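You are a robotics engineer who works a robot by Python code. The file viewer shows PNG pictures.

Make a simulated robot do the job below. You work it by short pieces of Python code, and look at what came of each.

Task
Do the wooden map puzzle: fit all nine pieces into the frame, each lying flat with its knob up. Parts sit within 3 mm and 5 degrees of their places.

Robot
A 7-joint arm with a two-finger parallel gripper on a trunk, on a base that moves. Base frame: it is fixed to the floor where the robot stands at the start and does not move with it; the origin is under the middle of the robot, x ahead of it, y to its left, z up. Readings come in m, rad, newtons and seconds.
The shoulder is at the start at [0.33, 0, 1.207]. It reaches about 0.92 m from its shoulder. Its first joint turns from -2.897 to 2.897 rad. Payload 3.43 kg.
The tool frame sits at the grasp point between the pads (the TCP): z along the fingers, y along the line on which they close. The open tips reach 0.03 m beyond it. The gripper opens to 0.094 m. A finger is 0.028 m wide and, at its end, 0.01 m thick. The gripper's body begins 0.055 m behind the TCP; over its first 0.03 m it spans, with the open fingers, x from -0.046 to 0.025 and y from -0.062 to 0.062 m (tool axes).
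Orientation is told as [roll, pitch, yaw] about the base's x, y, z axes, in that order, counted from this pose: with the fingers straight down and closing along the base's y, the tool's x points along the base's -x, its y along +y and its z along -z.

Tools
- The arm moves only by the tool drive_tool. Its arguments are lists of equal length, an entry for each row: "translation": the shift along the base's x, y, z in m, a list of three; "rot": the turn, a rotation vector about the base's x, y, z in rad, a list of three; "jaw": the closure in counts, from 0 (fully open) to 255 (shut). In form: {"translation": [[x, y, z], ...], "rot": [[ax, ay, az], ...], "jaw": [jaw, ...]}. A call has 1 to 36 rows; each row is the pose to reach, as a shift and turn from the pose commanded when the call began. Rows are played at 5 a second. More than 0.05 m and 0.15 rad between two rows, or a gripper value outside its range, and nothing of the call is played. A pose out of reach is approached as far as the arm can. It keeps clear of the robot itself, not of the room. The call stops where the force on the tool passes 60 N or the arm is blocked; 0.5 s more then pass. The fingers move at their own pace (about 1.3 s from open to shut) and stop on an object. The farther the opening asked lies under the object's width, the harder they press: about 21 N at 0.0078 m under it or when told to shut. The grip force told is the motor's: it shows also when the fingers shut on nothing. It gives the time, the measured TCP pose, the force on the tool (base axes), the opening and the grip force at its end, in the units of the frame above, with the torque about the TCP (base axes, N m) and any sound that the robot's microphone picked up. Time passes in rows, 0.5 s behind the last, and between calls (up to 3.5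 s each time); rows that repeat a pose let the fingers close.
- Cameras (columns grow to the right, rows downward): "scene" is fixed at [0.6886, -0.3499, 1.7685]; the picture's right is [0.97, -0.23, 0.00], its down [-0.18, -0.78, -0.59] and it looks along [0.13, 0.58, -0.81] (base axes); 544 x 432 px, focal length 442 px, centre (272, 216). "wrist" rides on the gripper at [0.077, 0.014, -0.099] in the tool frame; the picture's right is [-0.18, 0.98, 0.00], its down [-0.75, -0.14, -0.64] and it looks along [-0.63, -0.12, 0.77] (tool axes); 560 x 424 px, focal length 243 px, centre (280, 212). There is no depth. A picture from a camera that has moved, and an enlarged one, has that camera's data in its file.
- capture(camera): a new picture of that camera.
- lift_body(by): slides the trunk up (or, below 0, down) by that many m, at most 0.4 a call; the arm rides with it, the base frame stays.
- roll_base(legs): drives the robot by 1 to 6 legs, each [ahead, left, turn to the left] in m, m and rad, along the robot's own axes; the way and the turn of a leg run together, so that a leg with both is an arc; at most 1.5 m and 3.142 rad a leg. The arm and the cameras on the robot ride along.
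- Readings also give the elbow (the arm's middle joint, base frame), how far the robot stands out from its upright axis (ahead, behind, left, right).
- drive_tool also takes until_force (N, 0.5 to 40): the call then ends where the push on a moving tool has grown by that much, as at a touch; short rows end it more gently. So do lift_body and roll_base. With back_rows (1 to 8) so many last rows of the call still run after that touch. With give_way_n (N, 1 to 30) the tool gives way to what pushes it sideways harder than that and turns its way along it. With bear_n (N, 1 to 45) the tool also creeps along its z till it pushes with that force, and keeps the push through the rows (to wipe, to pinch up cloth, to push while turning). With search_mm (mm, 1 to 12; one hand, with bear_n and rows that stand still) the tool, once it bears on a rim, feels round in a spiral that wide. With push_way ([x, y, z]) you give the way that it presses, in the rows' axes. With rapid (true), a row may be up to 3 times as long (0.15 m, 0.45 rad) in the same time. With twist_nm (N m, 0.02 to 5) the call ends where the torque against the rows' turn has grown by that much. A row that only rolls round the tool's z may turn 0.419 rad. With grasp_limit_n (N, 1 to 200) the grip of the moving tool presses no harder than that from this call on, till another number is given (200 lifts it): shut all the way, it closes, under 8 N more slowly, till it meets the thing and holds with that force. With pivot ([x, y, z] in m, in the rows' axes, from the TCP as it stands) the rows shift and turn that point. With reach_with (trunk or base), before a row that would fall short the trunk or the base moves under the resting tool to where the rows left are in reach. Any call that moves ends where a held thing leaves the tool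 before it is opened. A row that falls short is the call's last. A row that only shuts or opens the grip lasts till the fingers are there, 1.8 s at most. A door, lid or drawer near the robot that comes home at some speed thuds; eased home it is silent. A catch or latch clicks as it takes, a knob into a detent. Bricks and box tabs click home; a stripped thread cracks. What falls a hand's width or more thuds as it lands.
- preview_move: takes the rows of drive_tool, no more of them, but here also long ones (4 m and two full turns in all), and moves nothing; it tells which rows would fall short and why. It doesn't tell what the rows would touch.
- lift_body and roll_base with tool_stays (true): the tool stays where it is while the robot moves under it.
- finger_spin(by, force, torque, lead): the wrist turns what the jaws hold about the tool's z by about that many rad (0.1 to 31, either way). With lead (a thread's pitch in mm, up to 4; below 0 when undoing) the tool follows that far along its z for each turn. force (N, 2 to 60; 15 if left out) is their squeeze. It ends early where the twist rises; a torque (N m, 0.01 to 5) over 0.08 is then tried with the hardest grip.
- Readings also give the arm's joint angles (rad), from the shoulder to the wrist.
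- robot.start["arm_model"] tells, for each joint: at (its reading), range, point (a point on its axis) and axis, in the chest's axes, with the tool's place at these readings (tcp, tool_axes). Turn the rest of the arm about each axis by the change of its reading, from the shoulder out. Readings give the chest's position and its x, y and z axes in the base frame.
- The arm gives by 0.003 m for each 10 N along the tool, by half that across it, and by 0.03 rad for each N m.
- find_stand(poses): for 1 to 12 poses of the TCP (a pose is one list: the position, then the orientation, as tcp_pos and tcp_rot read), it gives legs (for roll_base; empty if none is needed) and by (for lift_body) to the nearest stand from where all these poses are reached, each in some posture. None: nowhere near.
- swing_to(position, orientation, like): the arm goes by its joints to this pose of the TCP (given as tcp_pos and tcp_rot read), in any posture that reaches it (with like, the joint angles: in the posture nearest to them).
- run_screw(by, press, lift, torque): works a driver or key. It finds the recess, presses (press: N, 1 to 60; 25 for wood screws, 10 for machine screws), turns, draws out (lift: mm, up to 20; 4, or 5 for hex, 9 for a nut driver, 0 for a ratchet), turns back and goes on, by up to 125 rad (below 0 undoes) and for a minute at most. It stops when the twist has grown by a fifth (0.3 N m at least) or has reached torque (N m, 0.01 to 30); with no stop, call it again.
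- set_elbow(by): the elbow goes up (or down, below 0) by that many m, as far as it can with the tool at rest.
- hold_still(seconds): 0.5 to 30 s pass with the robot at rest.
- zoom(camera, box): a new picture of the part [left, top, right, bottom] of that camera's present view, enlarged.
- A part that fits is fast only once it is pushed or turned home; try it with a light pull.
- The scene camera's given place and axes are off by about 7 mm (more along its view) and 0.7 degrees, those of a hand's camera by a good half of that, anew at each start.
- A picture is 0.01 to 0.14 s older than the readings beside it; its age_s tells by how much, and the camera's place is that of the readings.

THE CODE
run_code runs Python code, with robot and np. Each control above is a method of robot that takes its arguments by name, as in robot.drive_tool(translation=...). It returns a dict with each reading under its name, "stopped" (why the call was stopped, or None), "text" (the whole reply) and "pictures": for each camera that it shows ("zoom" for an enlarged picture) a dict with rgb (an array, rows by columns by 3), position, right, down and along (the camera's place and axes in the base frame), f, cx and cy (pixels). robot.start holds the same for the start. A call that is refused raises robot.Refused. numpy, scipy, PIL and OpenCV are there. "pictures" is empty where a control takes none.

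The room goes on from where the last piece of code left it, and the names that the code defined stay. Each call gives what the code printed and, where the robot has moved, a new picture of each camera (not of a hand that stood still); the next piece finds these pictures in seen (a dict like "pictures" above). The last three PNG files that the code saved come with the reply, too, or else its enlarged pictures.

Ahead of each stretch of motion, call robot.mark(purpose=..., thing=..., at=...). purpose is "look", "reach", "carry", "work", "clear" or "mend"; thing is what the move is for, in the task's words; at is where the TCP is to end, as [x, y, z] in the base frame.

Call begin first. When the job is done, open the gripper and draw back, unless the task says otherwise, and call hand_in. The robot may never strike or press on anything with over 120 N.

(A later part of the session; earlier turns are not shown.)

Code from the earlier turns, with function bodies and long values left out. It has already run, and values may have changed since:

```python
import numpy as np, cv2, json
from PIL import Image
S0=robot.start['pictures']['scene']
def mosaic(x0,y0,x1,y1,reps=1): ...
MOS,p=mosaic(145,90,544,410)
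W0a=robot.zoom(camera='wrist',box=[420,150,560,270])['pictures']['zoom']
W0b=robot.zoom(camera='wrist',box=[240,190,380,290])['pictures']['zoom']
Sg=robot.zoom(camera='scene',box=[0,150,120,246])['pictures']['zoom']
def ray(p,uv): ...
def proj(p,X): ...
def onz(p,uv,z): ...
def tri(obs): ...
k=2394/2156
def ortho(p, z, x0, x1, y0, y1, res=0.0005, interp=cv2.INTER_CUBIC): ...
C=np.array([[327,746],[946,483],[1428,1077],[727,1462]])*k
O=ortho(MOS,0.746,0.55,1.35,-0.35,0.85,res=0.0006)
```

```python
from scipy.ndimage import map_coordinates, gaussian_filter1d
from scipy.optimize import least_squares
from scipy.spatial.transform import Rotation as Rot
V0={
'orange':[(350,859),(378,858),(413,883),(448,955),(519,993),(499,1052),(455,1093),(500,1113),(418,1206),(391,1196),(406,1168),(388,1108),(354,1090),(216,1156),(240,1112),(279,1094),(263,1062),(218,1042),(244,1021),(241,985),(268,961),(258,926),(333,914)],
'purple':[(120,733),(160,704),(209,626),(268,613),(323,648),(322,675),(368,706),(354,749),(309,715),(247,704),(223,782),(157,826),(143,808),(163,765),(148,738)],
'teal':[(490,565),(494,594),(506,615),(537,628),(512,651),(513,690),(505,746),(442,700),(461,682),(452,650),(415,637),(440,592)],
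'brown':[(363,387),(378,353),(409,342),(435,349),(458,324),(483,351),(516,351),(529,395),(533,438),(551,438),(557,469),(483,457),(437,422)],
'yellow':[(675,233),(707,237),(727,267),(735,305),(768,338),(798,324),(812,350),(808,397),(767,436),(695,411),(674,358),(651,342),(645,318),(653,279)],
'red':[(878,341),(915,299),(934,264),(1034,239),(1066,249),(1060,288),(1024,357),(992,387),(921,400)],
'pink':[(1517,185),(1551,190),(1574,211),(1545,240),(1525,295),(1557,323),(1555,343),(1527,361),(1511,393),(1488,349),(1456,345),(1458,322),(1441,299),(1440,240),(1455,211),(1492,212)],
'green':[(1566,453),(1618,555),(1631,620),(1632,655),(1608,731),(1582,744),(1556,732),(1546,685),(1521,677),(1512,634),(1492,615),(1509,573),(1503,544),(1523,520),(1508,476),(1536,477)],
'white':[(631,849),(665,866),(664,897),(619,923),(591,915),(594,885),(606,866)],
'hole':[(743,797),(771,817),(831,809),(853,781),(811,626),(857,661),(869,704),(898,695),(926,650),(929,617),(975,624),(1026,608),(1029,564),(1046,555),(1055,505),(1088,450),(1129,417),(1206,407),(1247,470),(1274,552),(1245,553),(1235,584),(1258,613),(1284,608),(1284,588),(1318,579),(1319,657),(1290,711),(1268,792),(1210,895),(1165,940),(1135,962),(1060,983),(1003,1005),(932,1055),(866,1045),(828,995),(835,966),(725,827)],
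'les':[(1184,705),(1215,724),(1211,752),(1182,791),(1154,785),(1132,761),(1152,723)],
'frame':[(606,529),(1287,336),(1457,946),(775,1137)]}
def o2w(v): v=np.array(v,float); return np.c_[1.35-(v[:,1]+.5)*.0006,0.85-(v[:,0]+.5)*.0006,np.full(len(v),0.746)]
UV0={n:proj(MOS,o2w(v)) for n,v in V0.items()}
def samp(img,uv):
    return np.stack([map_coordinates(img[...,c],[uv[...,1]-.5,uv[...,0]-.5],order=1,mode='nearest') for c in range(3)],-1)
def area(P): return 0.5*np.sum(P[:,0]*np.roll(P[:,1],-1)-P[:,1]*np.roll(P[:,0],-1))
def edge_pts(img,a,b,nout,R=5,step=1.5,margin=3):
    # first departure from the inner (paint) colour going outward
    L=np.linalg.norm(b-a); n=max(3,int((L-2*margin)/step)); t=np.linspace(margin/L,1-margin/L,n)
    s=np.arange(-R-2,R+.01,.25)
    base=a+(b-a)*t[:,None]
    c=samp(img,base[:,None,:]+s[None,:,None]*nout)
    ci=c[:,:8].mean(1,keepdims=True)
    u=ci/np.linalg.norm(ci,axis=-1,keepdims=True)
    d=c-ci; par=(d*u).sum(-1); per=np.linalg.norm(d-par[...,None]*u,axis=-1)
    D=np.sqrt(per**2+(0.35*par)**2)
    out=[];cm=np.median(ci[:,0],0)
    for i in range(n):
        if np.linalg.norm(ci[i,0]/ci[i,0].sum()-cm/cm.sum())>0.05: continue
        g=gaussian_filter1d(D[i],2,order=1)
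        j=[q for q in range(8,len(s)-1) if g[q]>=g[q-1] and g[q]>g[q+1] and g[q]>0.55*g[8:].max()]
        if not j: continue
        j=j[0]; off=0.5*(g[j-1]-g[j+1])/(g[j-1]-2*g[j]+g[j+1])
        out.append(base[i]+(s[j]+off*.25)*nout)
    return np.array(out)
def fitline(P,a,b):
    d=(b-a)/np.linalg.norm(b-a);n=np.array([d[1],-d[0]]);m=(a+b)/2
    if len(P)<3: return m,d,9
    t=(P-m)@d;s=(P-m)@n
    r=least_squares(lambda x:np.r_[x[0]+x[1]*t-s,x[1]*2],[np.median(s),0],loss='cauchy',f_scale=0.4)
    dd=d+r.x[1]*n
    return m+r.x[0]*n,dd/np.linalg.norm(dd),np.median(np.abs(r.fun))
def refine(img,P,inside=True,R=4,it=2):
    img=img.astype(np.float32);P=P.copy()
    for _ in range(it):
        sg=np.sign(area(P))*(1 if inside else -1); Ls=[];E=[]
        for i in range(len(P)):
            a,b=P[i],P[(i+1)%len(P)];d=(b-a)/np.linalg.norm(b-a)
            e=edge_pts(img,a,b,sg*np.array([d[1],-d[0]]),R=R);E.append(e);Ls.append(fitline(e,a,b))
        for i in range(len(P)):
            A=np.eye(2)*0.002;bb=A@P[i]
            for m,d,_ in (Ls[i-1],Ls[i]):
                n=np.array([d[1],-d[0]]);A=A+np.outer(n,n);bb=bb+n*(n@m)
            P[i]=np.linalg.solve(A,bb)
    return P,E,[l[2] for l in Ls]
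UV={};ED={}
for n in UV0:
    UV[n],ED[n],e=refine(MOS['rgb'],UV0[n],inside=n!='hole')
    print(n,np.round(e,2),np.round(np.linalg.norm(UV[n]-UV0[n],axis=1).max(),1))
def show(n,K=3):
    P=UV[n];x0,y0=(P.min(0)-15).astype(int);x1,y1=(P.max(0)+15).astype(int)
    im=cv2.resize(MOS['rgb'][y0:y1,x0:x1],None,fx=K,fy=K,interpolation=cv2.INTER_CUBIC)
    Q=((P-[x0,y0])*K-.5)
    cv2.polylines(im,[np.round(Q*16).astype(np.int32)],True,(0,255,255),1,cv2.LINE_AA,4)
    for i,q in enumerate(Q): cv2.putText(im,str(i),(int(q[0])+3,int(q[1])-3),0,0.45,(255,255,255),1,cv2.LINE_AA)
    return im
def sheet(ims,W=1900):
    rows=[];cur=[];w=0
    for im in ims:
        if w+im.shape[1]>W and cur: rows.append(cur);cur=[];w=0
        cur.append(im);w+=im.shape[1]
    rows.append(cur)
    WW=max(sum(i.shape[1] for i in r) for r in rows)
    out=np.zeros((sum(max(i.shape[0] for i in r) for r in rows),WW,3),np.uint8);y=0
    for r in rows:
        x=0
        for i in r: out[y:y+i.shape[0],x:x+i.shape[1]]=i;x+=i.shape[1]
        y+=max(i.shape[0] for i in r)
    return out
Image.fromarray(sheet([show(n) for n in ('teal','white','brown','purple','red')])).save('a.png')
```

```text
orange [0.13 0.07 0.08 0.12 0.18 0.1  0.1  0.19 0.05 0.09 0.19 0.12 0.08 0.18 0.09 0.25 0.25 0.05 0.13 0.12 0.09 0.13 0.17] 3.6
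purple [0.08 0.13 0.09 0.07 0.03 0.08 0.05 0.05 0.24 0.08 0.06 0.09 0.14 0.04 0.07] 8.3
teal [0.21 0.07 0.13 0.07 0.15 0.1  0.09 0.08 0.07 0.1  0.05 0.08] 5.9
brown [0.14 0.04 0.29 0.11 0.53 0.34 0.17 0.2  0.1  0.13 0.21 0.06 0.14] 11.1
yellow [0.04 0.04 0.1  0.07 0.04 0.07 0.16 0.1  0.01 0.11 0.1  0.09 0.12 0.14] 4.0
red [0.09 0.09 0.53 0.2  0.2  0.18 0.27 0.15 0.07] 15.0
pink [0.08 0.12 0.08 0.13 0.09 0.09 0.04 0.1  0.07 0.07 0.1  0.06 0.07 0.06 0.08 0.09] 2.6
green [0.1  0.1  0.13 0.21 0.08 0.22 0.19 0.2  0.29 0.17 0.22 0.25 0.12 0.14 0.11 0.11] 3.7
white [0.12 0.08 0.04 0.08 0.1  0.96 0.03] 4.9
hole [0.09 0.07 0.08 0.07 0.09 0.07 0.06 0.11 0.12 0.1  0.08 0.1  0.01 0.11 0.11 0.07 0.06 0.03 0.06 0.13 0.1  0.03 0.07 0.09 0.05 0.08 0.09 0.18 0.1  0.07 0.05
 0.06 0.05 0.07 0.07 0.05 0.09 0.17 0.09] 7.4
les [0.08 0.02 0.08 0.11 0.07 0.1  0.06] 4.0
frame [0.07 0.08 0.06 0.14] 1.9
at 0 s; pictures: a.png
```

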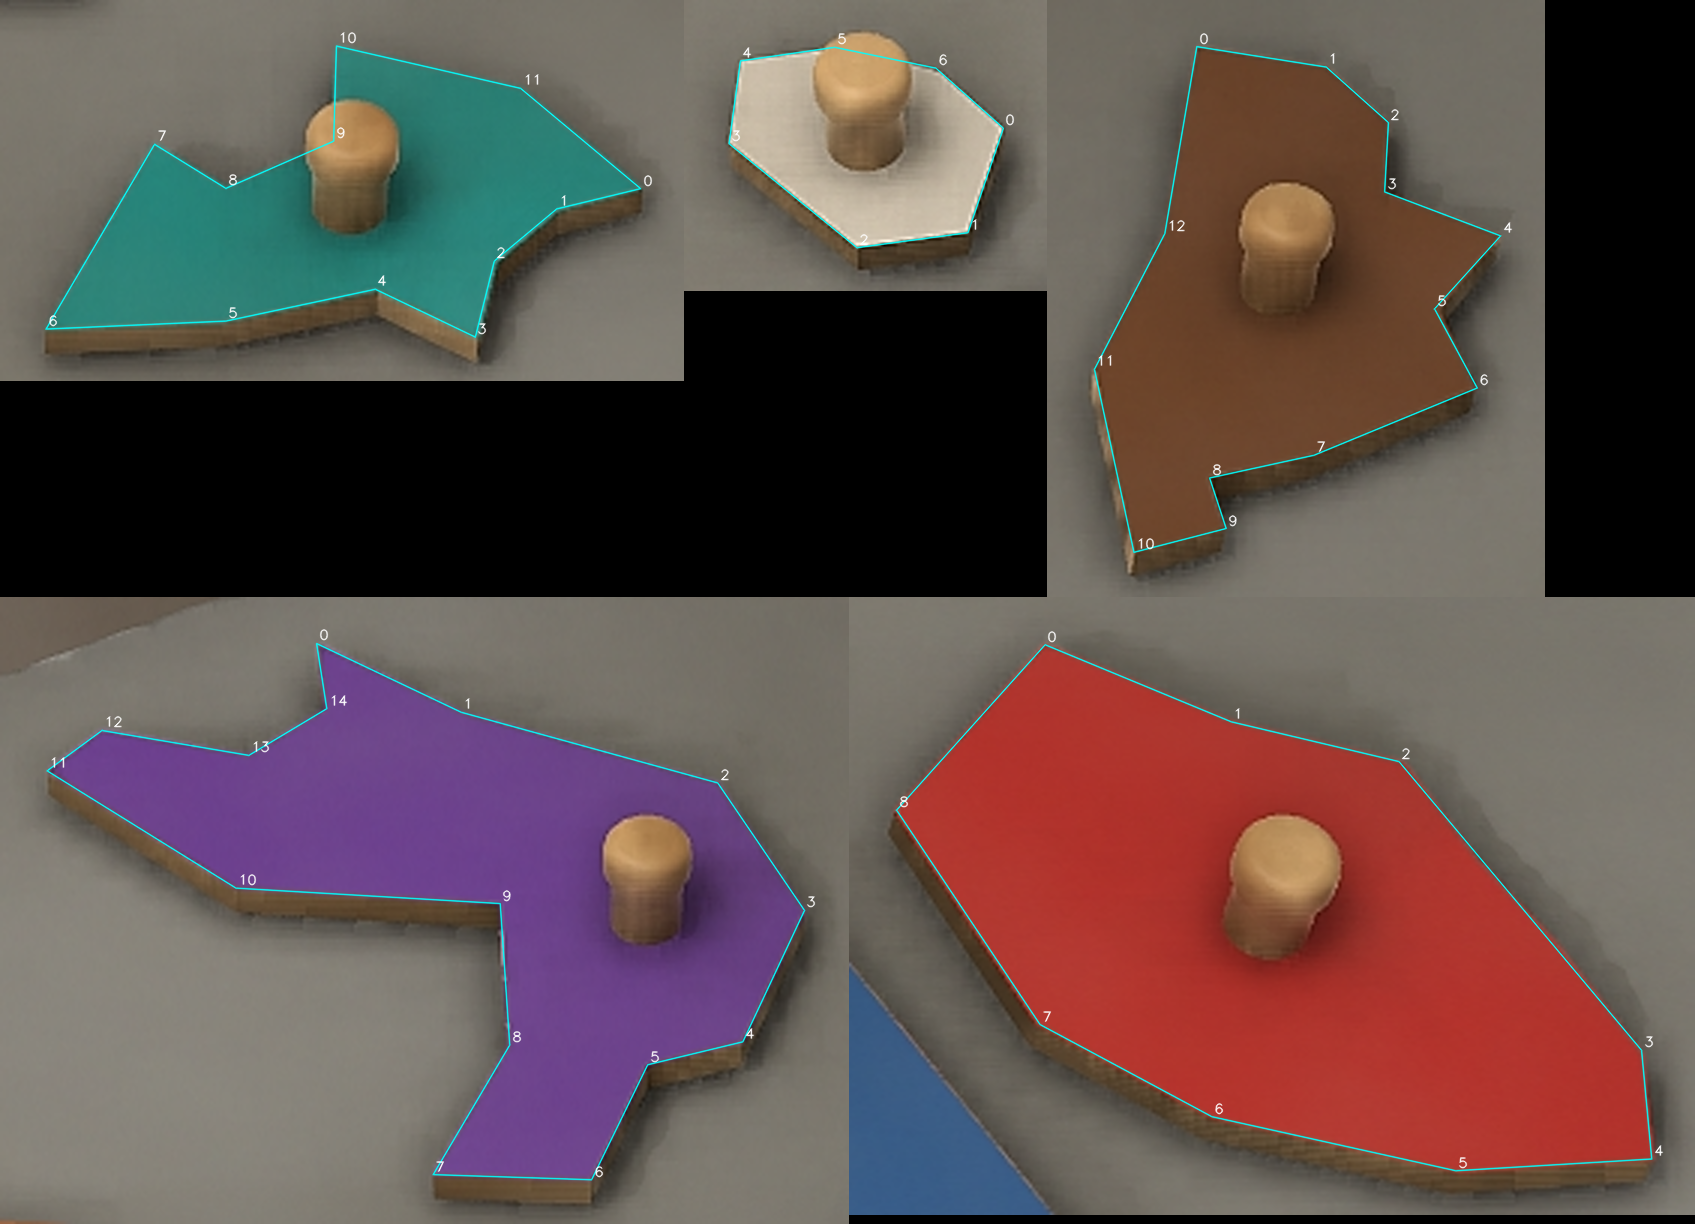

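```python
P=UV['red'];P=np.insert(P,3,(P[2]*0.35+P[3]*0.65),axis=0);UV['red'],ED['red'],e=refine(MOS['rgb'],P,it=4);print(np.round(e,2))
names=['orange','purple','green','brown','red','pink','teal','yellow','white']
def R2(a): return np.array([[np.cos(a),-np.sin(a)],[np.sin(a),np.cos(a)]])
def rigid(A,B):
    a=A-A.mean(0);b=B-B.mean(0);th=np.arctan2((a[:,0]*b[:,1]-a[:,1]*b[:,0]).sum(),(a*b).sum());return th,B.mean(0)-R2(th)@A.mean(0)
def sdist(Q,P):
    a=P[None];b=np.roll(P,-1,0)[None];q=Q[:,None]
    t=np.clip(((q-a)*(b-a)).sum(-1)/((b-a)**2).sum(-1),0,1)
    d=np.linalg.norm(q-a-t[...,None]*(b-a),axis=-1).min(1)
    c=((a[...,1]>q[...,1])!=(b[...,1]>q[...,1]))&(q[...,0]<(b[...,0]-a[...,0])*(q[...,1]-a[...,1])/(b[...,1]-a[...,1]+1e-15)+a[...,0])
    return np.where(c.sum(1)%2==1,-d,d)
def along(P,ts=(0.25,0.5,0.75)): 
    return np.concatenate([P*(1-t)+np.roll(P,-1,0)*t for t in ts])
ZP,ZF=0.746,0.749
Wd={n:onz(MOS,UV[n],ZP if n in names else ZF)[:,:2] for n in UV}
cor={'orange':('hole',[13,8,12],[4,38,3]),'purple':('hole',[2,3,4,5],[34,35,36,37]),'green':('hole',[0,1,2,3,4],[28,29,30,31,32]),'brown':('hole',[10,9,11,12,0],[25,24,26,27,28]),
'red':('hole',[9,8,7,6,5,0],[17,16,15,14,13,18]),'pink':('hole',[2,3,4,5,6],[9,10,11,12,13]),'teal':('hole',[10,8,7,6],[22,20,19,18]),'yellow':('les',[2,3,4,5],[0,6,5,4])}
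T={}
for n,(h,i,j) in cor.items():
    c=Wd[n].mean(0);th,t=rigid(Wd[n][i]-c,Wd[h][j]);T[n]=np.r_[t,th]
def placed(n,W=None,TT=None):
    W=W or Wd;TT=TT or T
    return (W[n]-W[n].mean(0))@R2(TT[n][2]).T+TT[n][:2]
cols={'orange':(230,110,30),'purple':(120,60,150),'green':(60,150,60),'brown':(120,70,40),'red':(190,40,40),'pink':(230,120,150),'teal':(40,140,130),'yellow':(210,180,30),'white':(240,240,230)}
def drawasm(polys,extra):
    res=0.00033;im=np.zeros((1400,1400,3),np.uint8)
    f=lambda P:np.round(np.c_[(0.46-P[:,1])/res,(1.14-P[:,0])/res]*16).astype(np.int32)
    for n,P in polys.items():
        cv2.fillPoly(im,[f(P)],cols[n],cv2.LINE_AA,4)
    for n,P in polys.items():
        for i,q in enumerate(f(P+(P.mean(0)-P)/np.linalg.norm(P.mean(0)-P,axis=1)[:,None]*0.005)//16): cv2.putText(im,str(i),(int(q[0])-5,int(q[1])+4),0,0.4,(0,0,255) if n in('white','yellow') else (255,255,255),1,cv2.LINE_AA)
    for P in extra: cv2.polylines(im,[f(P)],True,(90,160,255),1,cv2.LINE_AA,4)
    return im
Image.fromarray(drawasm({n:placed(n) for n in T},[Wd['hole'],Wd['les']])).save('a.png')
```

```text
[0.07 0.08 0.5  0.07 0.23 0.19 0.14 0.29 0.15 0.06]
at 0 s; pictures: a.png
```

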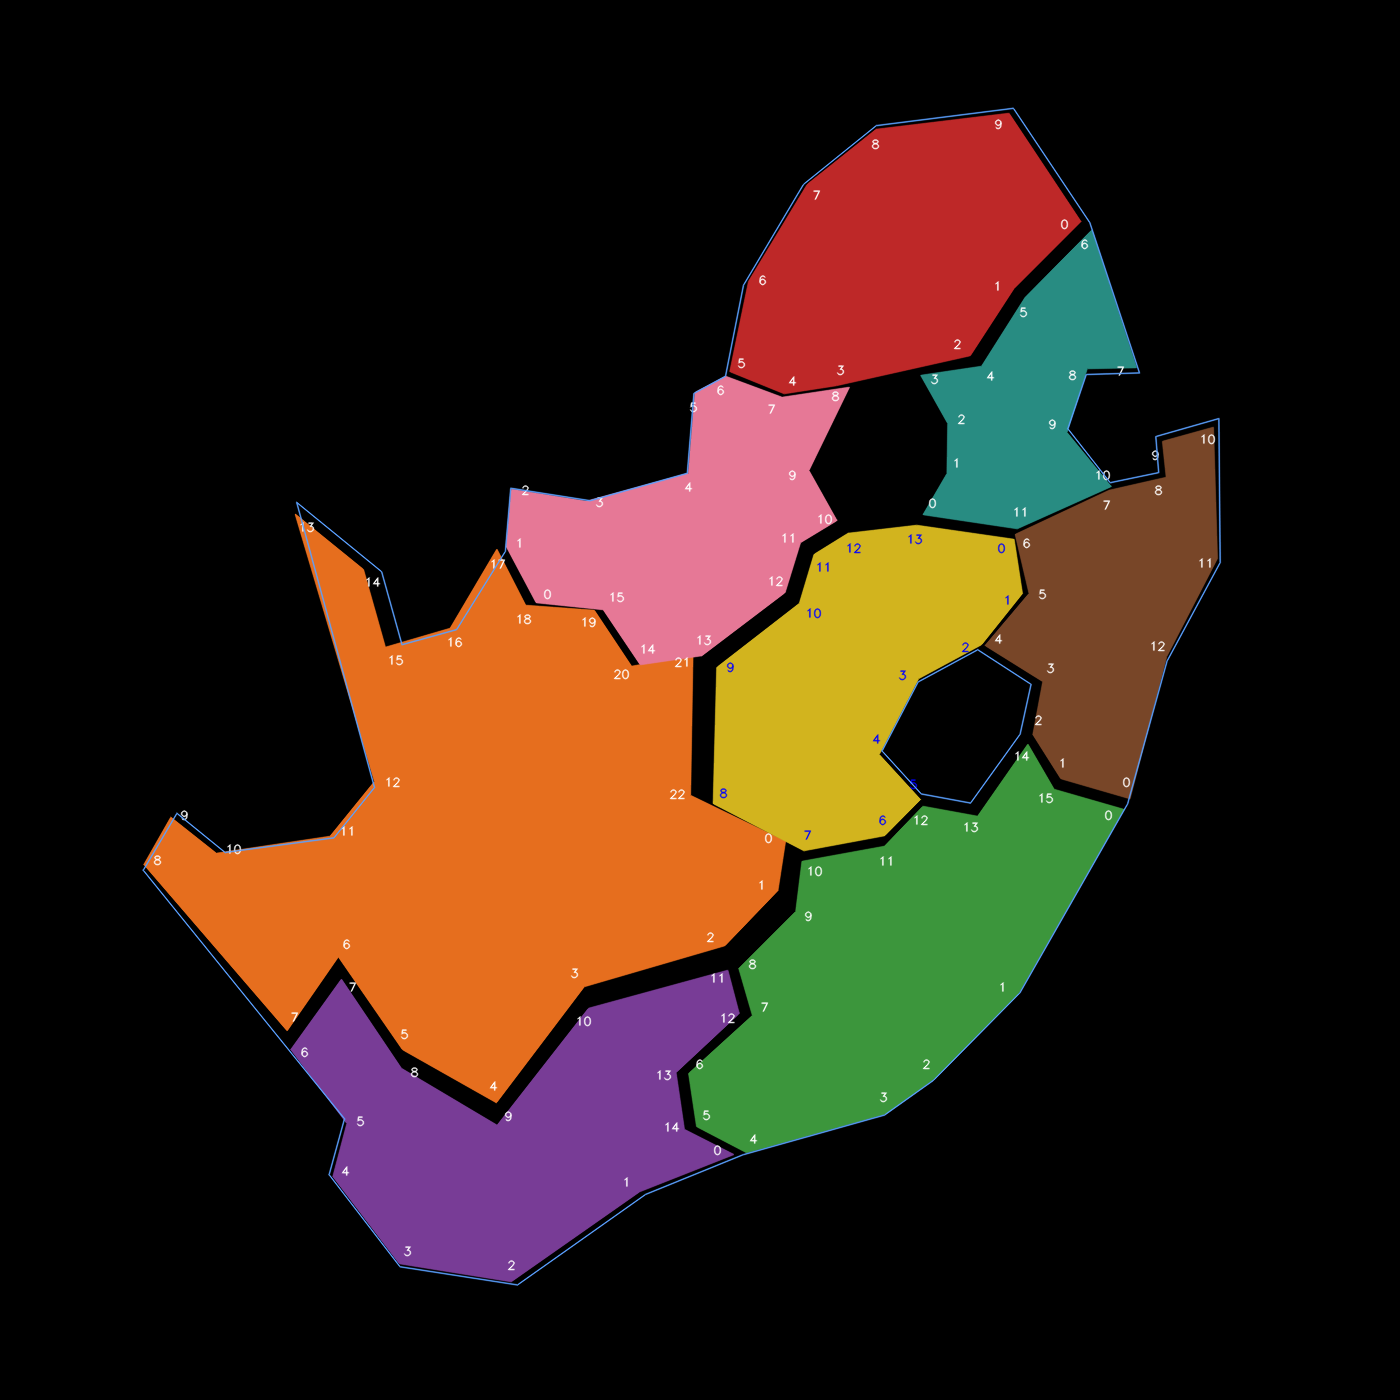

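```python
P=UV['red'].copy();P[3]=P[2]*0.7+P[4]*0.3;UV['red'],ED['red'],e=refine(MOS['rgb'],P,it=4);print(np.round(e,2))
def rotcam(p,rv,dt=(0,0,0)):
    R=Rot.from_rotvec(rv).as_matrix();q=dict(p)
    for a in('right','down','along'): q[a]=R@p[a]
    q['position']=p['position']+np.array(dt);return q
def gaps(W,TT,ns):
    PL={n:placed(n,W,TT) for n in TT};out=[];kind=[]
    for n in ns:
        Q=along(PL[n],(0.25,0.75))
        D=np.stack([-sdist(Q,W['hole']),sdist(Q,W['les'])]+[sdist(Q,PL[m]) for m in PL if m!=n],1)
        out.append(D.min(1));kind.append(D.argmin(1)<2)
    return np.concatenate(out),np.concatenate(kind)
best=[]
for a in np.arange(0,360,15):
    def f(x):
        TT=dict(T);TT['white']=x;return (gaps(Wd,TT,['white'])[0]-0.0025)*1000
    r=least_squares(f,[1.14-455*.00033,0.46-883*.00033,np.radians(a)],x_scale=[.001,.001,.05]);best.append((r.cost,r.x))
best.sort(key=lambda b:b[0]);print([(round(c,1),round(np.degrees(x[2])%360)) for c,x in best])
T['white']=best[0][1]
def unpack(x):
    cam=rotcam(MOS,[x[27],x[28],0]);W={n:onz(cam,UV[n],ZP if n in names else ZF)[:,:2] for n in UV}
    return cam,W,{n:x[3*i:3*i+3] for i,n in enumerate(names)}
def f(x):
    cam,W,TT=unpack(x);g,kd=gaps(W,TT,names)
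    F=W['frame'];L=np.linalg.norm(F-np.roll(F,1,0),axis=1)
    return np.r_[(g-np.where(kd,x[29],x[30])),L[0]-L[2],L[1]-L[3],np.linalg.norm(F[0]-F[2])-np.linalg.norm(F[1]-F[3])]*1000
x0=np.r_[np.concatenate([T[n] for n in names]),0,0,.001,.002]
r=least_squares(f,x0,loss='soft_l1',f_scale=0.2,x_scale=np.r_[[.001,.001,.02]*9,.005,.005,.001,.001])
print(r.x[27:],np.std(r.fun),np.abs(r.fun).max(),r.fun[-3:])
cov=np.linalg.inv(r.jac.T@r.jac)*np.var(r.fun);print(np.sqrt(np.diag(cov))[27:]*1000)
CAM1,Wd,T=unpack(r.x);XA=r.x.copy()
for n in names: print(n,Wd[n].mean(0),T[n][:2],(np.degrees(T[n][2])+180)%360-180)
F=Wd['frame'];print(F,np.linalg.norm(F-np.roll(F,1,0),axis=1))
Image.fromarray(drawasm({n:placed(n) for n in T},[Wd['hole'],Wd['les']])).save('a.png')
```

```text
[0.07 0.08 0.03 0.46 0.18 0.19 0.14 0.26 0.15 0.06]
[(np.float64(2.8), 212), (np.float64(2.8), 212), (np.float64(2.8), 212), (np.float64(2.8), 212), (np.float64(2.8), 212), (np.float64(2.8), 212), (np.float64(2.8), 212), (np.float64(2.8), 212), (np.float64(14.6), 201), (np.float64(15.0), 36), (np.float64(17.2), 28), (np.float64(17.9), 25), (np.float64(17.9), 25), (np.float64(36.5), 54), (np.float64(53.7), 357), (np.float64(53.7), 357), (np.float64(60.4), 81), (np.float64(63.1), 76), (np.float64(103.2), 147), (np.float64(119.7), 279), (np.float64(124.0), 110), (np.float64(124.0), 110), (np.float64(126.3), 304), (np.float64(137.1), 300)]
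[ 0.0036 -0.0025  0.0024  0.0018] 0.30665651387313914 0.9638447510691218 [-0.2202  0.0293 -0.2688]
[0.83   1.0184 0.0637 0.0803]
orange [0.7303 0.6466] [0.879  0.3084] -100.10053859882441
purple [0.9222 0.7179] [0.7791 0.2903] 159.8775157323035
green [ 0.9894 -0.0776] [0.8333 0.1766] -56.386372435183844
brown [1.1194 0.5745] [0.9448 0.1024] 98.99169854567253
red [1.1684 0.2687] [1.053  0.1695] 177.72149331941625
pink [ 1.184  -0.0492] [0.9719 0.2358] 126.38924305528212
teal [0.9662 0.5693] [1.0097 0.1298] 145.55361337627028
yellow [1.1568 0.4232] [0.9227 0.1787] -72.7589647088367
white [0.821  0.4818] [0.9937 0.172 ] -146.2647857228418
[[ 1.0351  0.4908]
 [ 1.1501  0.0817]
 [ 0.7847 -0.0207]
 [ 0.67    0.3884]] [0.3792 0.4249 0.3795 0.4249]
at 0 s; pictures: a.png
```

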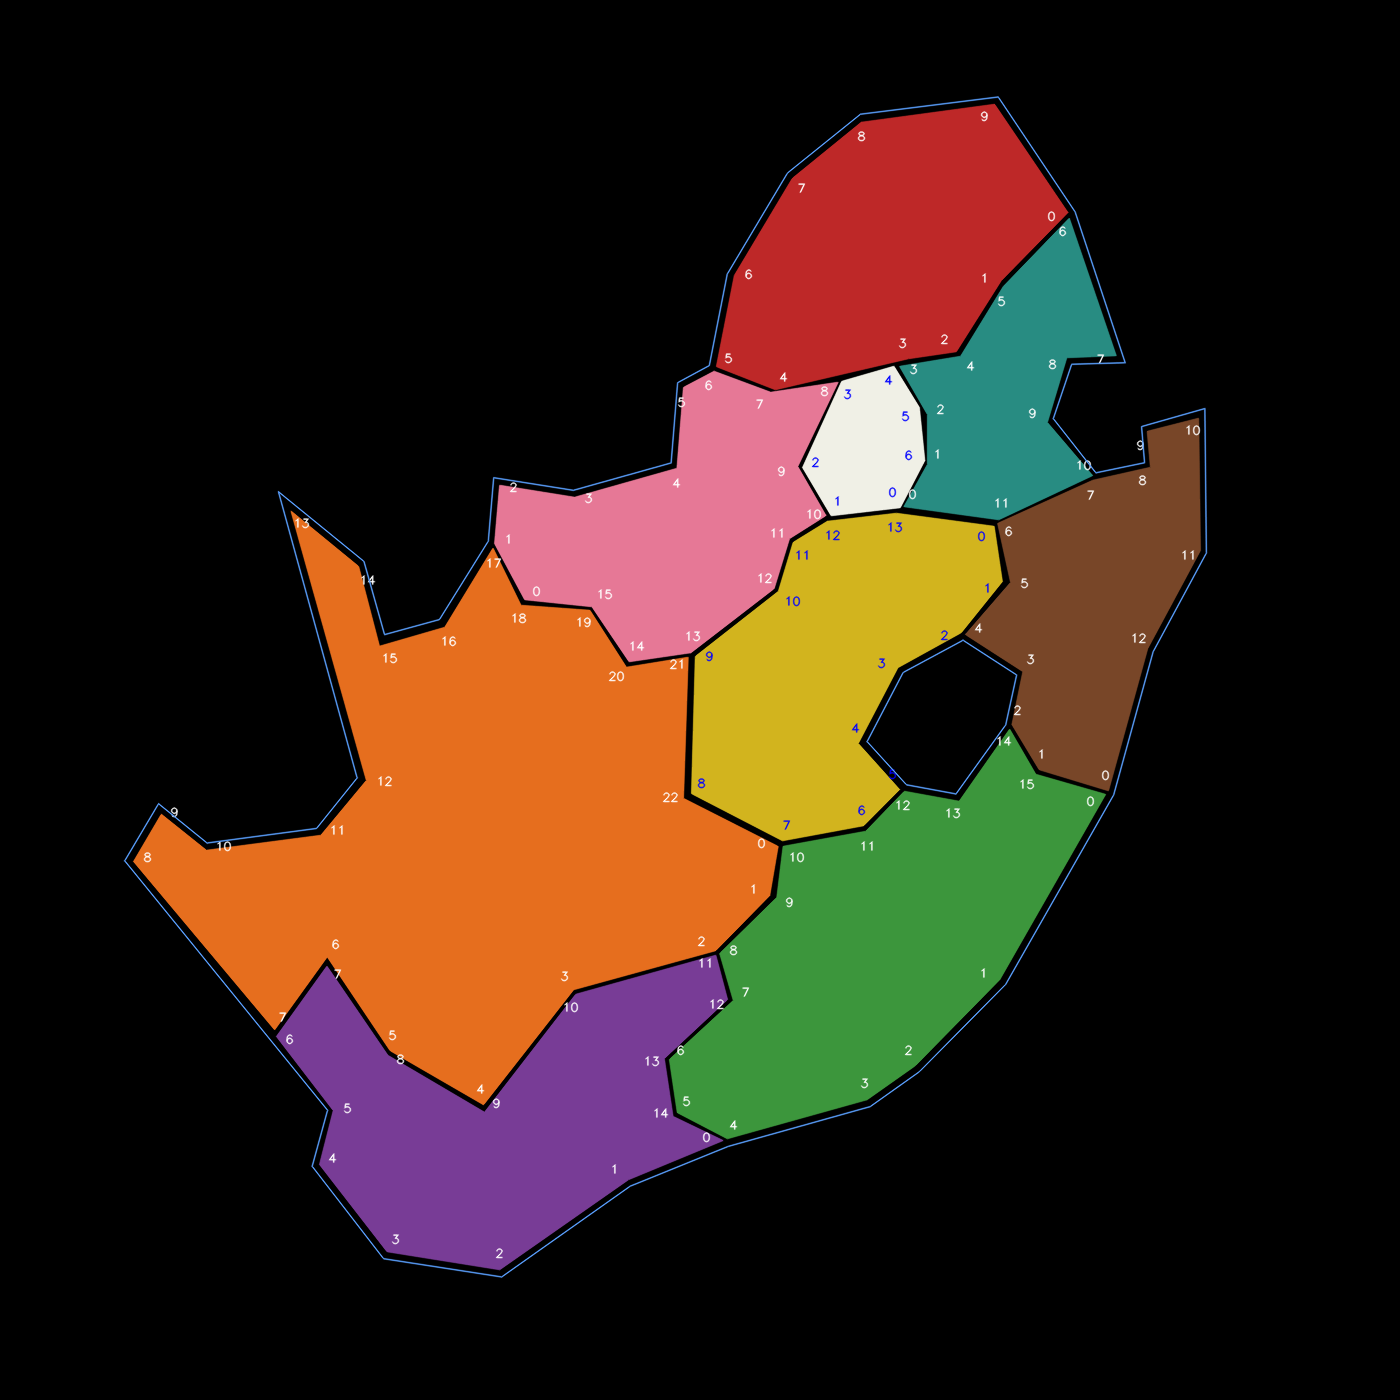

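```python
KO={'orange':(372,1022),'purple':(262,660),'teal':(477,647),'brown':(463,393),'yellow':(721,340),'red':(973,317),'pink':(1499,275),'green':(1566,600),'white':(626,886)}
ims=[];KC={}
for n in names:
    c=proj(MOS,o2w([KO[n]]))[0].astype(int);KC[n]=(c[0]-35,c[1]-50)
    ims.append(cv2.resize(MOS['rgb'][c[1]-50:c[1]+30,c[0]-35:c[0]+35],None,fx=6,fy=6,interpolation=cv2.INTER_CUBIC))
for q in (UV['frame'][2],UV['frame'][1],UV['les'][3]):
    c=q.astype(int);ims.append(cv2.resize(MOS['rgb'][c[1]-40:c[1]+40,c[0]-35:c[0]+35],None,fx=6,fy=6,interpolation=cv2.INTER_CUBIC))
Image.fromarray(sheet(ims,1700)).save('a.png')
p=robot.zoom(camera='scene',box=[0,50,300,432])['pictures']['zoom'];Image.fromarray(p['rgb']).save('b.png')
poses=[[*o2w([KO[n]])[0][:2],0.78,0,0,0.27] for n in names if n not in('white','teal')]+[[0.75,0.31,0.78,0,0,0.27],[0.75,0.31,0.85,0,0,0.27],[0.83,0.17,0.78,0,0,0.27],[1.05,0.17,0.78,0,0,0.27]]
print(robot.find_stand(poses=[[float(a) for a in p] for p in poses])['text'])
```

```text
legs: [[0.525, 0.225, 0.0]]
by: 0.1
at 0 s; pictures: scene, wrist, a.png, b.png
```

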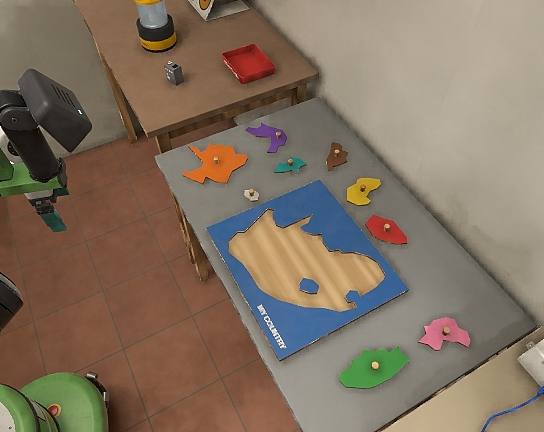

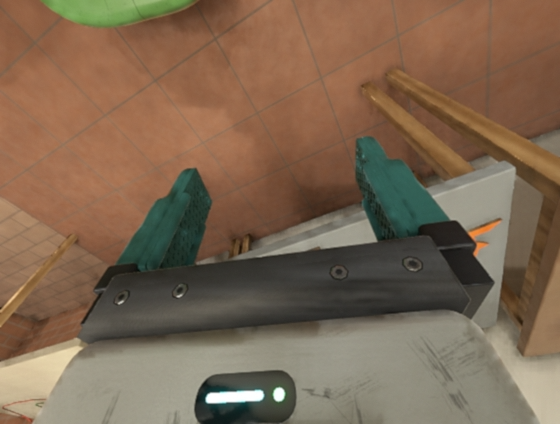

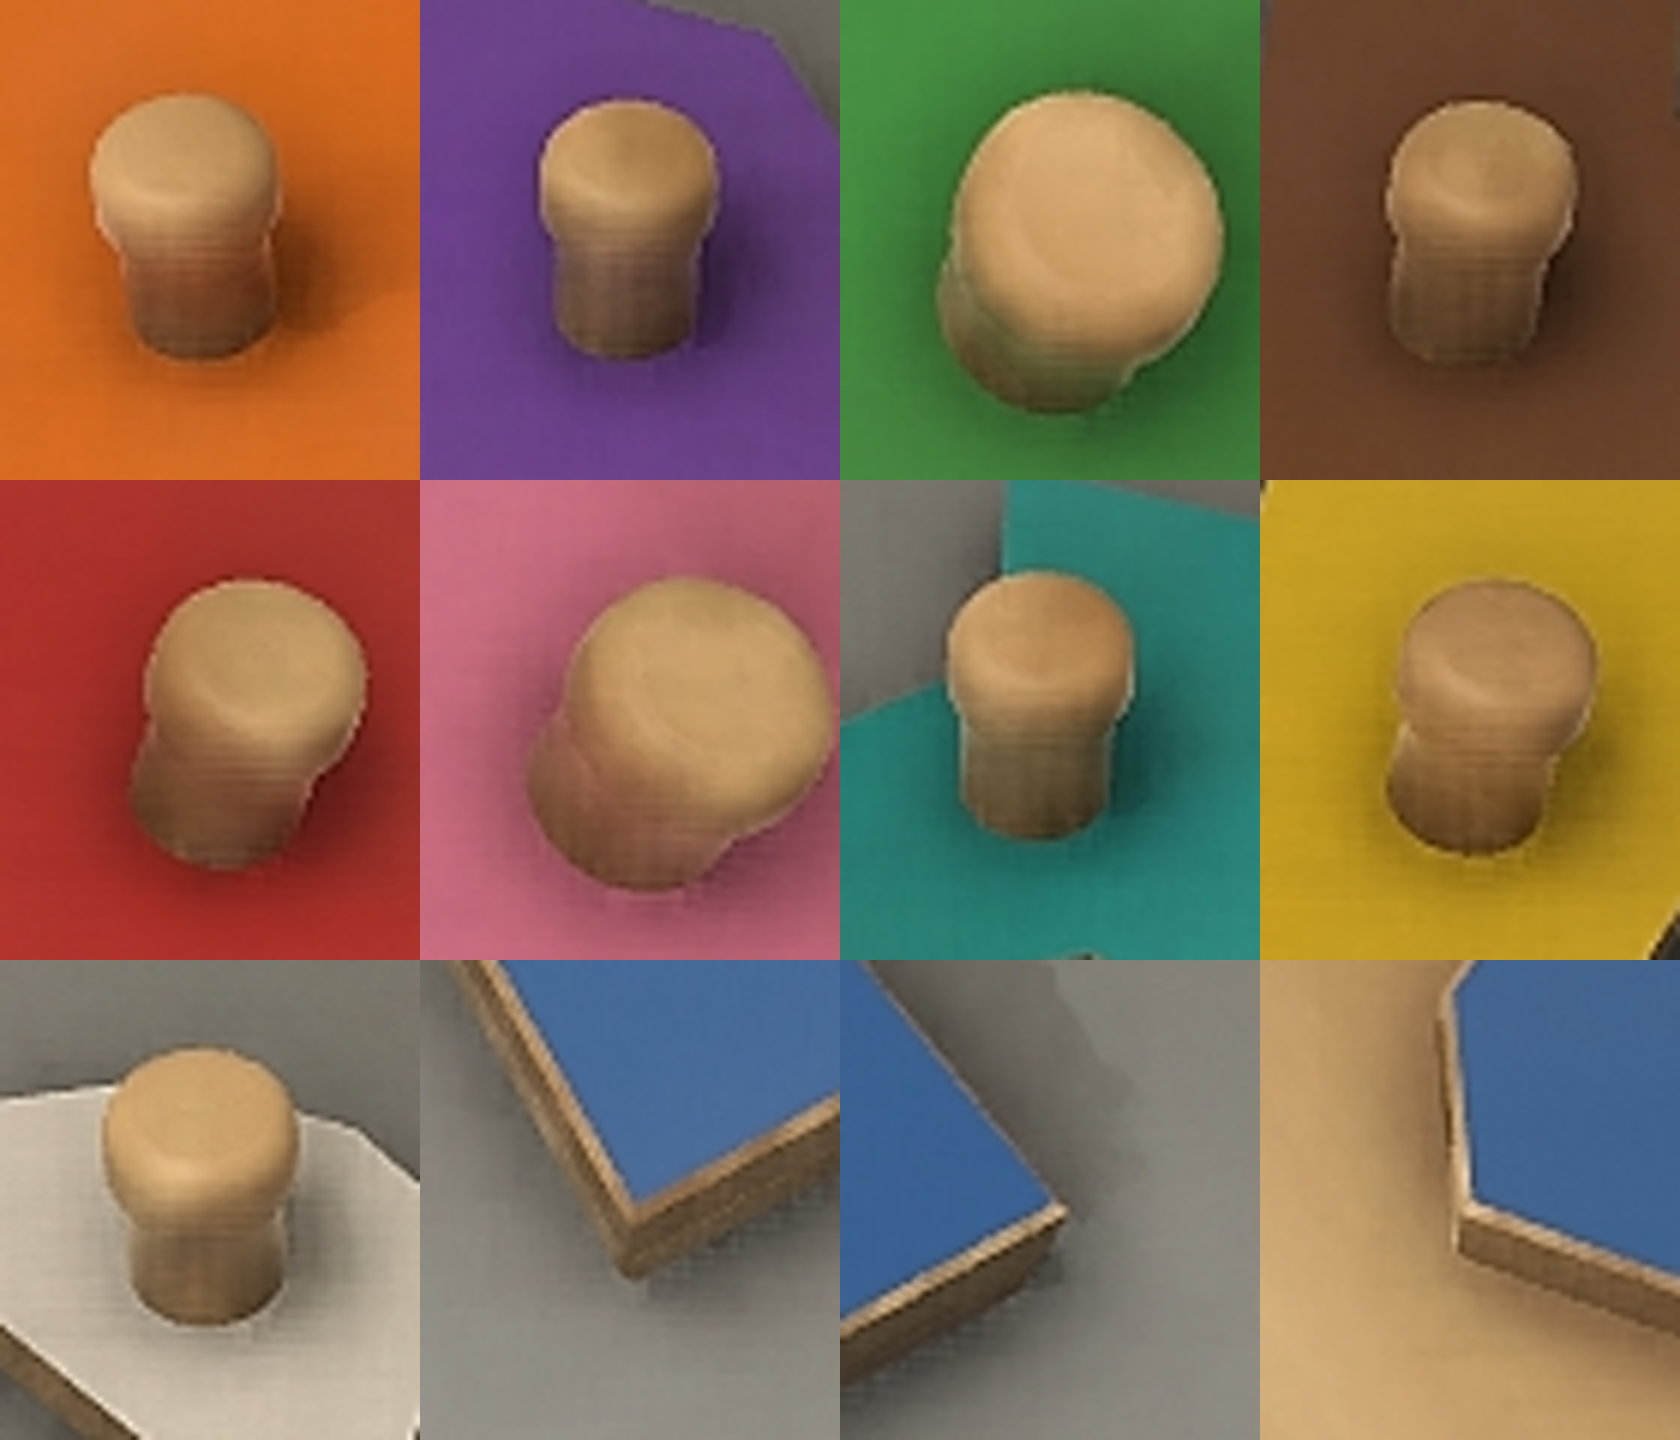

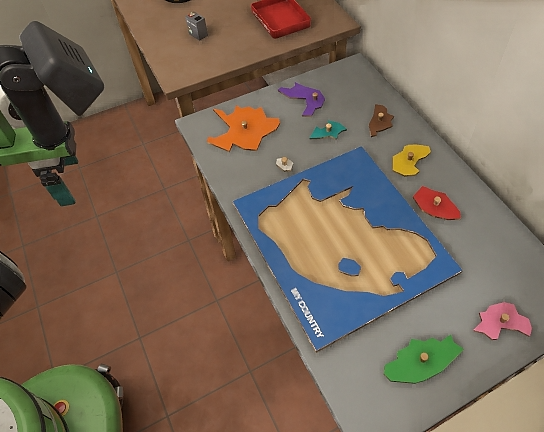

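```python
KP={'orange':([(132,320),(200,362),(274,315)],[(90,175),(185,93),(278,170)]),
'purple':([(556,312),(625,360),(696,312)],[(539,172),(629,100),(718,172)]),
'green':([(938,300),(1050,414),(1125,385)],[(1080,91),(1223,235),(975,160)]),
'brown':([(1390,315),(1463,364),(1537,318)],[(1389,180),(1482,100),(1578,182)]),
'red':([(132,795),(220,869),(297,825)],[(147,680),(253,579),(367,680)]),
'pink':([(527,790),(640,891),(720,855)],[(568,690),(690,576),(835,715)]),
'teal':([(961,790),(1036,841),(1110,790)],[(947,650),(1040,571),(1133,650)]),
'yellow':([(1387,795),(1470,856),(1548,805)],[(1398,665),(1495,578),(1598,665)]),
'white':([(129,1270),(207,1325),(284,1270)],[(102,1135),(200,1048),(299,1135)])}
KUV={n:[(np.array(a)-[420*(i%4),480*(i//4)])/6+KC[n] for a in KP[n]] for i,n in enumerate(names)}
def fitknobs(cam,zp):
    ang=np.linspace(0,2*np.pi,180,endpoint=False);rr=0.003
    def f(x):
        out=[]
        for i,n in enumerate(names):
            c=x[2*i:2*i+2];b,h=KUV[n]
            out+=list(np.linalg.norm(onz(cam,b,zp)[:,:2]-c,axis=1)-x[18])
            ring=np.c_[c[0]+(x[19]-rr)*np.cos(ang),c[1]+(x[19]-rr)*np.sin(ang),np.full(180,zp+x[20]-rr)]-cam['position']
            for d in ray(cam,h): out.append(np.linalg.norm(np.cross(ring,d),axis=1).min()-rr)
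        return np.array(out)*1000
    x0=np.r_[np.concatenate([onz(cam,(KUV[n][0][0]+KUV[n][0][2])/2,zp)[:2] for n in names]),.006,.008,.02]
    r=least_squares(f,x0,x_scale=.001)
    return {n:r.x[2*i:2*i+2] for i,n in enumerate(names)},r.x[18:],np.std(r.fun)
KN,kd,e=fitknobs(CAM1,ZP);print(kd,e)
KT={n:R2(T[n][2])@(KN[n]-Wd[n].mean(0))+T[n][:2] for n in names}
def com(P):
    c=P[:,0]*np.roll(P[:,1],-1)-P[:,1]*np.roll(P[:,0],-1);return ((P+np.roll(P,-1,0))*c[:,None]).sum(0)/(3*c.sum())
wrap=lambda a:(a+np.pi)%(2*np.pi)-np.pi
for n in names: print(n,KN[n],KT[n],round(np.degrees(wrap(T[n][2]))),'com off',com(Wd[n])-KN[n],'area',round(abs(area(Wd[n])),4),'nearest knob',min((round(float(np.linalg.norm(KT[n]-KT[m])),3),m) for m in names if m!=n))
def height(uvtop,uvbot,z):
    X=onz(CAM1,np.array(uvtop),z)
    return least_squares(lambda h:proj(CAM1,X-[0,0,h[0]])-uvbot,[0.005]).x
c=UV['frame'][2].astype(int)-[35,40];print('frame',height(c+(np.array([633,1226])-[420,960])/6,c+(np.array([630,1282])-[420,960])/6,ZF))
c=UV['frame'][1].astype(int)-[35,40];print('frame',height(c+(np.array([1069,1214])-[840,960])/6,c+(np.array([1052,1263])-[840,960])/6,ZF))
c=UV['les'][3].astype(int)-[35,40];print('les',height(c+(np.array([1463,1216])-[1260,960])/6,c+(np.array([1458,1252])-[1260,960])/6,ZF))
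print('piece',height(UV['teal'][6],UV['teal'][6]+[0,8.2],ZP),height(UV['purple'][7],UV['purple'][7]+[0,8],ZP))
AM=robot.start['arm_model'];Q0=np.array(AM['at']);RG=np.array(AM['range']);PT=np.array(AM['point']);AX=np.array(AM['axis']);AX/=np.linalg.norm(AX,axis=1)[:,None]
def rod(a,t):
    K=np.array([[0,-a[2],a[1]],[a[2],0,-a[0]],[-a[1],a[0],0]]);return np.eye(3)+np.sin(t)*K+(1-np.cos(t))*K@K
def fk(q):
    R=np.eye(3);t=np.zeros(3);ps=[];ax=[]
    for i in range(7):
        ps.append(R@PT[i]+t);ax.append(R@AX[i])
        Ri=rod(AX[i],q[i]-Q0[i]);t=R@(PT[i]-Ri@PT[i])+t;R=R@Ri
    return R@np.array(AM['tcp'])+t,R@np.array(AM['tool_axes']).T,np.array(ps),np.array(ax)
RD=np.diag([-1.,1,-1])
def Rz(a): return rod([0,0,1],a)
def ik(q,p,R,it=25):
    q=q.copy();mid=RG.mean(1);hw=(RG[:,1]-RG[:,0])/2
    for k in range(it):
        P,Rt,ps,ax=fk(q);e=np.r_[p-P,Rot.from_matrix(R@Rt.T).as_rotvec()*0.3]
        J=np.r_[np.cross(ax,P-ps).T,ax.T*0.3];Ji=J.T@np.linalg.inv(J@J.T+1e-4*np.eye(6))
        g=-((q-mid)/hw)**5*0.15*(k<it-5)
        dq=Ji@e+(np.eye(7)-Ji@J)@g;dq*=min(1,0.3/max(np.abs(dq).max(),1e-9));q=np.clip(q+dq,RG[:,0],RG[:,1])
    return q,np.linalg.norm(e),ps
for uv in ([205,281],[195,266],[133,142],[108,410],[92,375],[60,373]): print(uv,onz(S0,np.array(uv),0),onz(S0,np.array(uv),0.2))
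```

```text
[0.0065 0.0082 0.0199] 0.14355115817882644
orange [0.7384 0.6337] [0.8649 0.3027] -100 com off [ 0.0001 -0.0001] area 0.0193 nearest knob (0.113, 'purple')
purple [0.9565 0.7003] [0.753  0.3186] 160 com off [-0.0255  0.0169] area 0.0081 nearest knob (0.113, 'orange')
green [ 0.9918 -0.086 ] [0.8276 0.1699] -56 com off [-0.0002  0.    ] area 0.0093 nearest knob (0.094, 'yellow')
brown [1.1172 0.579 ] [0.9408 0.0994] 99 com off [-0.0003 -0.0006] area 0.0052 nearest knob (0.075, 'teal')
red [1.1629 0.2703] [1.0585 0.1677] 178 com off [ 0.0001 -0.    ] area 0.0069 nearest knob (0.063, 'teal')
pink [ 1.1872 -0.0461] [0.9675 0.2366] 126 com off [ 0.0001 -0.0001] area 0.0058 nearest knob (0.068, 'white')
teal [0.9636 0.571 ] [1.0109 0.127 ] 146 com off [-0.0001 -0.    ] area 0.0037 nearest knob (0.05, 'white')
yellow [1.1488 0.4226] [0.9198 0.1862] -73 com off [-0.0002 -0.    ] area 0.0066 nearest knob (0.069, 'pink')
white [0.8205 0.4802] [0.9933 0.1736] -146 com off [ 0.     -0.0003] area 0.0014 nearest knob (0.05, 'teal')
frame [0.0108]
frame [0.0069]
les [0.0055]
piece [0.0063] [0.006]
[205, 281] [0.6082 0.6342 0.    ] [0.6173 0.5229 0.2   ]
[195, 266] [0.5742 0.7212 0.    ] [0.5871 0.6001 0.2   ]
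[133, 142] [0.3327 1.604  0.    ] [0.3729 1.3831 0.2   ]
[108, 410] [0.1785 0.1767 0.    ] [0.2362 0.1171 0.2   ]
[92, 375] [0.1187 0.3229 0.    ] [0.1832 0.2468 0.2   ]
[60, 373] [-0.0041  0.3593  0.    ] [0.0742 0.2791 0.2   ]
at 0 s; pictures: none, as the robot has not moved
```

```python
order=['orange','purple','green','yellow','brown','pink','red','teal','white']
GY=dict(orange=25,purple=-105,green=30,yellow=10,brown=-60,pink=-45,red=85,teal=-80,white=70)
DY={n:np.degrees(wrap(T[n][2])) for n in names};DY['red']-=360
def simulate(sh,h,verbose=False):
    q=Q0.copy();Rh=Rz(h);prev=np.r_[sh+Rh@np.array(AM['tcp']),h];worst=9;we=0;dm=[]
    for n in order:
        g=np.radians(GY[n]);pl=g+np.radians(DY[n])
        for lab,key in (('pre',[*KN[n],0.85,g]),('grasp',[*KN[n],0.78,g]),('up',[*KN[n],0.84,g]),('over',[*KT[n],0.84,pl]),('place',[*KT[n],0.783,pl])):
            key=np.array(key)
            for s in np.linspace(0,1,6 if lab in('pre','over') else 2)[1:]:
                c=prev+(key-prev)*s
                q,e,ps=ik(q,Rh.T@(c[:3]-sh),Rh.T@Rz(c[3])@RD,it=12)
            m=np.minimum(q-RG[:,0],RG[:,1]-q).min();worst=min(worst,m);we=max(we,e);dm.append(q[3])
            if verbose and lab in('grasp','over'): print(n,lab,np.round(q,2),round(e,4),np.round(sh+Rh@ps[3],2))
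            prev=key
    return round(worst,2),round(we,4),round(min(dm),2),round(max(dm),2)
for sh in ([0.66,0.17,1.207],[0.66,0.17,1.25],[0.70,0.17,1.27],[0.70,0.2,1.3],[0.68,0.14,1.207]):
    print(sh,simulate(np.array(sh),0.27))
simulate(np.array([0.69,0.18,1.27]),0.27,True)
```

```text
[0.66, 0.17, 1.207] (np.float64(0.0), np.float64(0.162), np.float64(0.82), np.float64(2.55))
[0.66, 0.17, 1.25] (np.float64(0.0), np.float64(0.1737), np.float64(0.68), np.float64(2.49))
[0.7, 0.17, 1.27] (np.float64(0.0), np.float64(0.0527), np.float64(0.79), np.float64(2.57))
[0.7, 0.2, 1.3] (np.float64(0.0), np.float64(0.0149), np.float64(0.87), np.float64(2.54))
[0.68, 0.14, 1.207] (np.float64(0.0), np.float64(0.1484), np.float64(0.72), np.float64(2.57))
orange grasp [ 1.01 -0.84 -1.6   1.47 -0.84 -1.53  0.49] 0.0 [0.51 0.39 1.02]
orange over [ 1.21 -0.88 -1.05  2.33 -0.74 -1.73  1.07] 0.0 [0.55 0.42 1.02]
purple grasp [ 1.79 -1.02 -1.77  0.83 -1.03 -1.33  2.62] 0.0 [0.71 0.5  1.08]
purple over [ 0.32 -0.82 -0.83  2.48 -0.59 -1.81 -0.52] 0.0 [0.44 0.22 1.  ]
green grasp [ 0.74  0.11  0.1   1.82 -0.01 -1.93 -1.1 ] 0.0 [0.76 0.14 0.91]
green over [ 0.6  -0.62 -0.41  2.57 -0.25 -1.98  0.36] 0.0014 [0.52 0.26 0.95]
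yellow grasp [ 0.5   0.67 -1.35  1.52  0.65 -1.66  0.96] 0.0 [0.93 0.16 0.98]
yellow over [ 1.78  0.93 -2.41  2.54  0.57 -1.72  2.34] 0.0 [ 0.73 -0.1   1.03]
brown grasp [ 0.03  0.82 -1.27  1.2   0.78 -1.53  2.39] 0.0 [0.95 0.28 1.03]
brown over [ 1.7   1.35 -2.42  2.48  0.74 -1.29  0.6 ] 0.0 [ 0.77 -0.17  1.16]
pink grasp [ 1.4   1.03 -1.74  1.45  1.04 -1.36  1.21] 0.0 [ 0.86 -0.09  1.07]
pink over [ 1.28  1.21 -2.3   2.44  0.78 -1.44  0.21] 0.0 [ 0.89 -0.09  1.11]
red grasp [ 0.94  1.07 -1.93  1.72  1.01 -1.34 -0.27] 0.0 [0.96 0.01 1.08]
red over [ 1.56  0.71 -1.88  2.19  0.7  -1.85  2.61] 0.0 [ 0.79 -0.03  0.98]
teal grasp [-0.06  0.39 -1.01  1.63  0.34 -1.83  2.79] 0.0 [0.83 0.26 0.94]
teal over [ 0.82 -0.04 -0.57  2.19 -0.03 -2.01 -1.14] 0.0521 [0.71 0.19 0.9 ]
white grasp [ 0.88 -0.72 -1.3   1.91 -0.69 -1.66 -0.68] 0.0 [0.52 0.35 0.99]
white over [ 2.09 -0.86 -1.3   2.09 -0.83 -1.72  0.52] 0.0 [0.79 0.44 1.02]
at 0 s; pictures: none, as the robot has not moved
```

```python
def ik(q,p,R,it=25):
    q=q.copy()
    for k in range(it):
        P,Rt,ps,ax=fk(q);e=np.r_[p-P,Rot.from_matrix(R@Rt.T).as_rotvec()*0.3]
        J=np.r_[np.cross(ax,P-ps).T,ax.T*0.3];Ji=J.T@np.linalg.inv(J@J.T+1e-4*np.eye(6))
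        g=np.zeros(7);g[4]=(-0.95-q[4])*1.5*(k<it-3)
        dq=Ji@e+(np.eye(7)-Ji@J)@g;dq*=min(1,0.3/max(np.abs(dq).max(),1e-9));q=np.clip(q+dq,RG[:,0],RG[:,1])
    return q,np.linalg.norm(e),ps
for sh in ([0.64,0.17,1.207],[0.66,0.17,1.207],[0.66,0.17,1.25],[0.68,0.16,1.27],[0.70,0.17,1.3]):
    print(sh,simulate(np.array(sh),0.27))
simulate(np.array([0.66,0.17,1.24]),0.27,True)
```

```text
[0.64, 0.17, 1.207] (np.float64(0.0), np.float64(0.1852), np.float64(0.7), np.float64(2.51))
[0.66, 0.17, 1.207] (np.float64(0.0), np.float64(0.1633), np.float64(0.82), np.float64(2.54))
[0.66, 0.17, 1.25] (np.float64(0.0), np.float64(0.174), np.float64(0.69), np.float64(2.46))
[0.68, 0.16, 1.27] (np.float64(0.0), np.float64(0.1449), np.float64(0.67), np.float64(2.46))
[0.7, 0.17, 1.3] (np.float64(0.0), np.float64(0.1476), np.float64(0.69), np.float64(2.43))
orange grasp [ 1.11 -0.95 -1.58  1.47 -0.95 -1.52  0.37] 0.0 [0.49 0.42 1.02]
orange over [ 1.49 -1.05 -1.17  2.29 -0.93 -1.64  0.86] 0.0 [0.58 0.48 1.04]
purple grasp [ 1.88 -1.03 -1.93  0.77 -0.95 -1.41  2.64] 0.0 [0.71 0.49 1.06]
purple over [ 0.92 -1.07 -1.    2.47 -0.83 -1.65 -1.05] 0.0 [0.43 0.38 1.04]
green grasp [ 2.86 -0.89 -1.5   1.69 -0.88 -1.59 -1.84] 0.0813 [0.92 0.29 1.01]
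green over [ 2.03 -1.15 -0.96  2.48 -0.86 -1.55 -0.78] 0.0153 [0.76 0.49 1.07]
yellow grasp [ 2.27 -0.97 -1.77  1.12 -0.95 -1.48 -0.12] 0.0 [0.82 0.44 1.04]
yellow over [ 2.01 -1.02 -1.21  2.25 -0.93 -1.66  0.17] 0.0 [0.75 0.47 1.04]
brown grasp [ 2.24 -1.04 -1.95  0.72 -0.95 -1.4   1.54] 0.0 [0.82 0.46 1.06]
brown over [ 2.34 -0.94 -1.31  2.17 -0.91 -1.73 -1.81] 0.0 [0.83 0.41 1.01]
pink grasp [ 2.86 -0.99 -1.75  1.12 -0.97 -1.46 -0.04] 0.171 [0.95 0.3  1.04]
pink over [ 1.94 -0.96 -1.36  2.1  -0.94 -1.71 -2.07] 0.0 [0.73 0.46 1.02]
red grasp [ 2.44 -0.95 -1.68  1.3  -0.95 -1.5  -1.79] 0.0 [0.86 0.4  1.03]
red over [ 2.35 -0.94 -1.55  1.84 -0.96 -1.71  0.96] 0.0 [0.84 0.41 1.02]
teal grasp [ 1.68 -0.95 -1.66  1.34 -0.95 -1.51  1.79] 0.0 [0.65 0.48 1.03]
teal over [ 2.35 -0.92 -1.46  1.99 -0.93 -1.74 -2.05] 0.0 [0.84 0.41 1.01]
white grasp [ 1.16 -1.   -1.27  1.88 -0.94 -1.5  -0.96] 0.0 [0.5  0.43 1.03]
white over [ 2.19 -0.97 -1.39  2.04 -0.96 -1.7   0.49] 0.0 [0.8  0.44 1.03]
at 0 s; pictures: none, as the robot has not moved
```

```python
print(simulate(np.array([0.65,0.17,1.207]),-0.25))
h=-0.25;b=np.array([0.65,0.17])-0.33*np.array([np.cos(h),np.sin(h)])
leg=R2(-h/2)@b/np.sinc(h/2/np.pi)
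tc=b+R2(h)@np.array([0.352,0.355])
robot.mark(purpose='reach',thing='orange puzzle piece',at=[float(tc[0]),float(tc[1]),0.996])
r=robot.roll_base(legs=[[float(leg[0]),float(leg[1]),h]]);print(r['text']);LAST=r
```

```text
(np.float64(0.0), np.float64(0.0129), np.float64(0.77), np.float64(2.52))
time_s: 2.6
tcp_pos: [0.7512, 0.5054, 0.9964]
tcp_rot: [0.002, -0.003, -0.246]
contact_force: [-0.7, -0.1, 0.2]
moment: [0.02, -0.02, -0.01]
width: 0.0938
grip_force: 0.1
joint angles: [0.632, -1.161, -1.859, 2.115, -1.34, -2.011, 0.506]
elbow: [0.4513, 0.4549, 1.0705]
trunk travel left (down, up): [-0.402, 0.208]
robot x, y, heading: [0.3232, 0.2504, -0.245]
stands out: [0.551, 0.45, 0.463, 0.323]
chest position: [0.6449, 0.1677, 1.2068]
chest axes: [[0.9701, -0.2428, 0.0], [0.2428, 0.9701, 0.0001], [-0.0001, -0.0001, 1.0]]
at 3 s; pictures: scene, wrist
```

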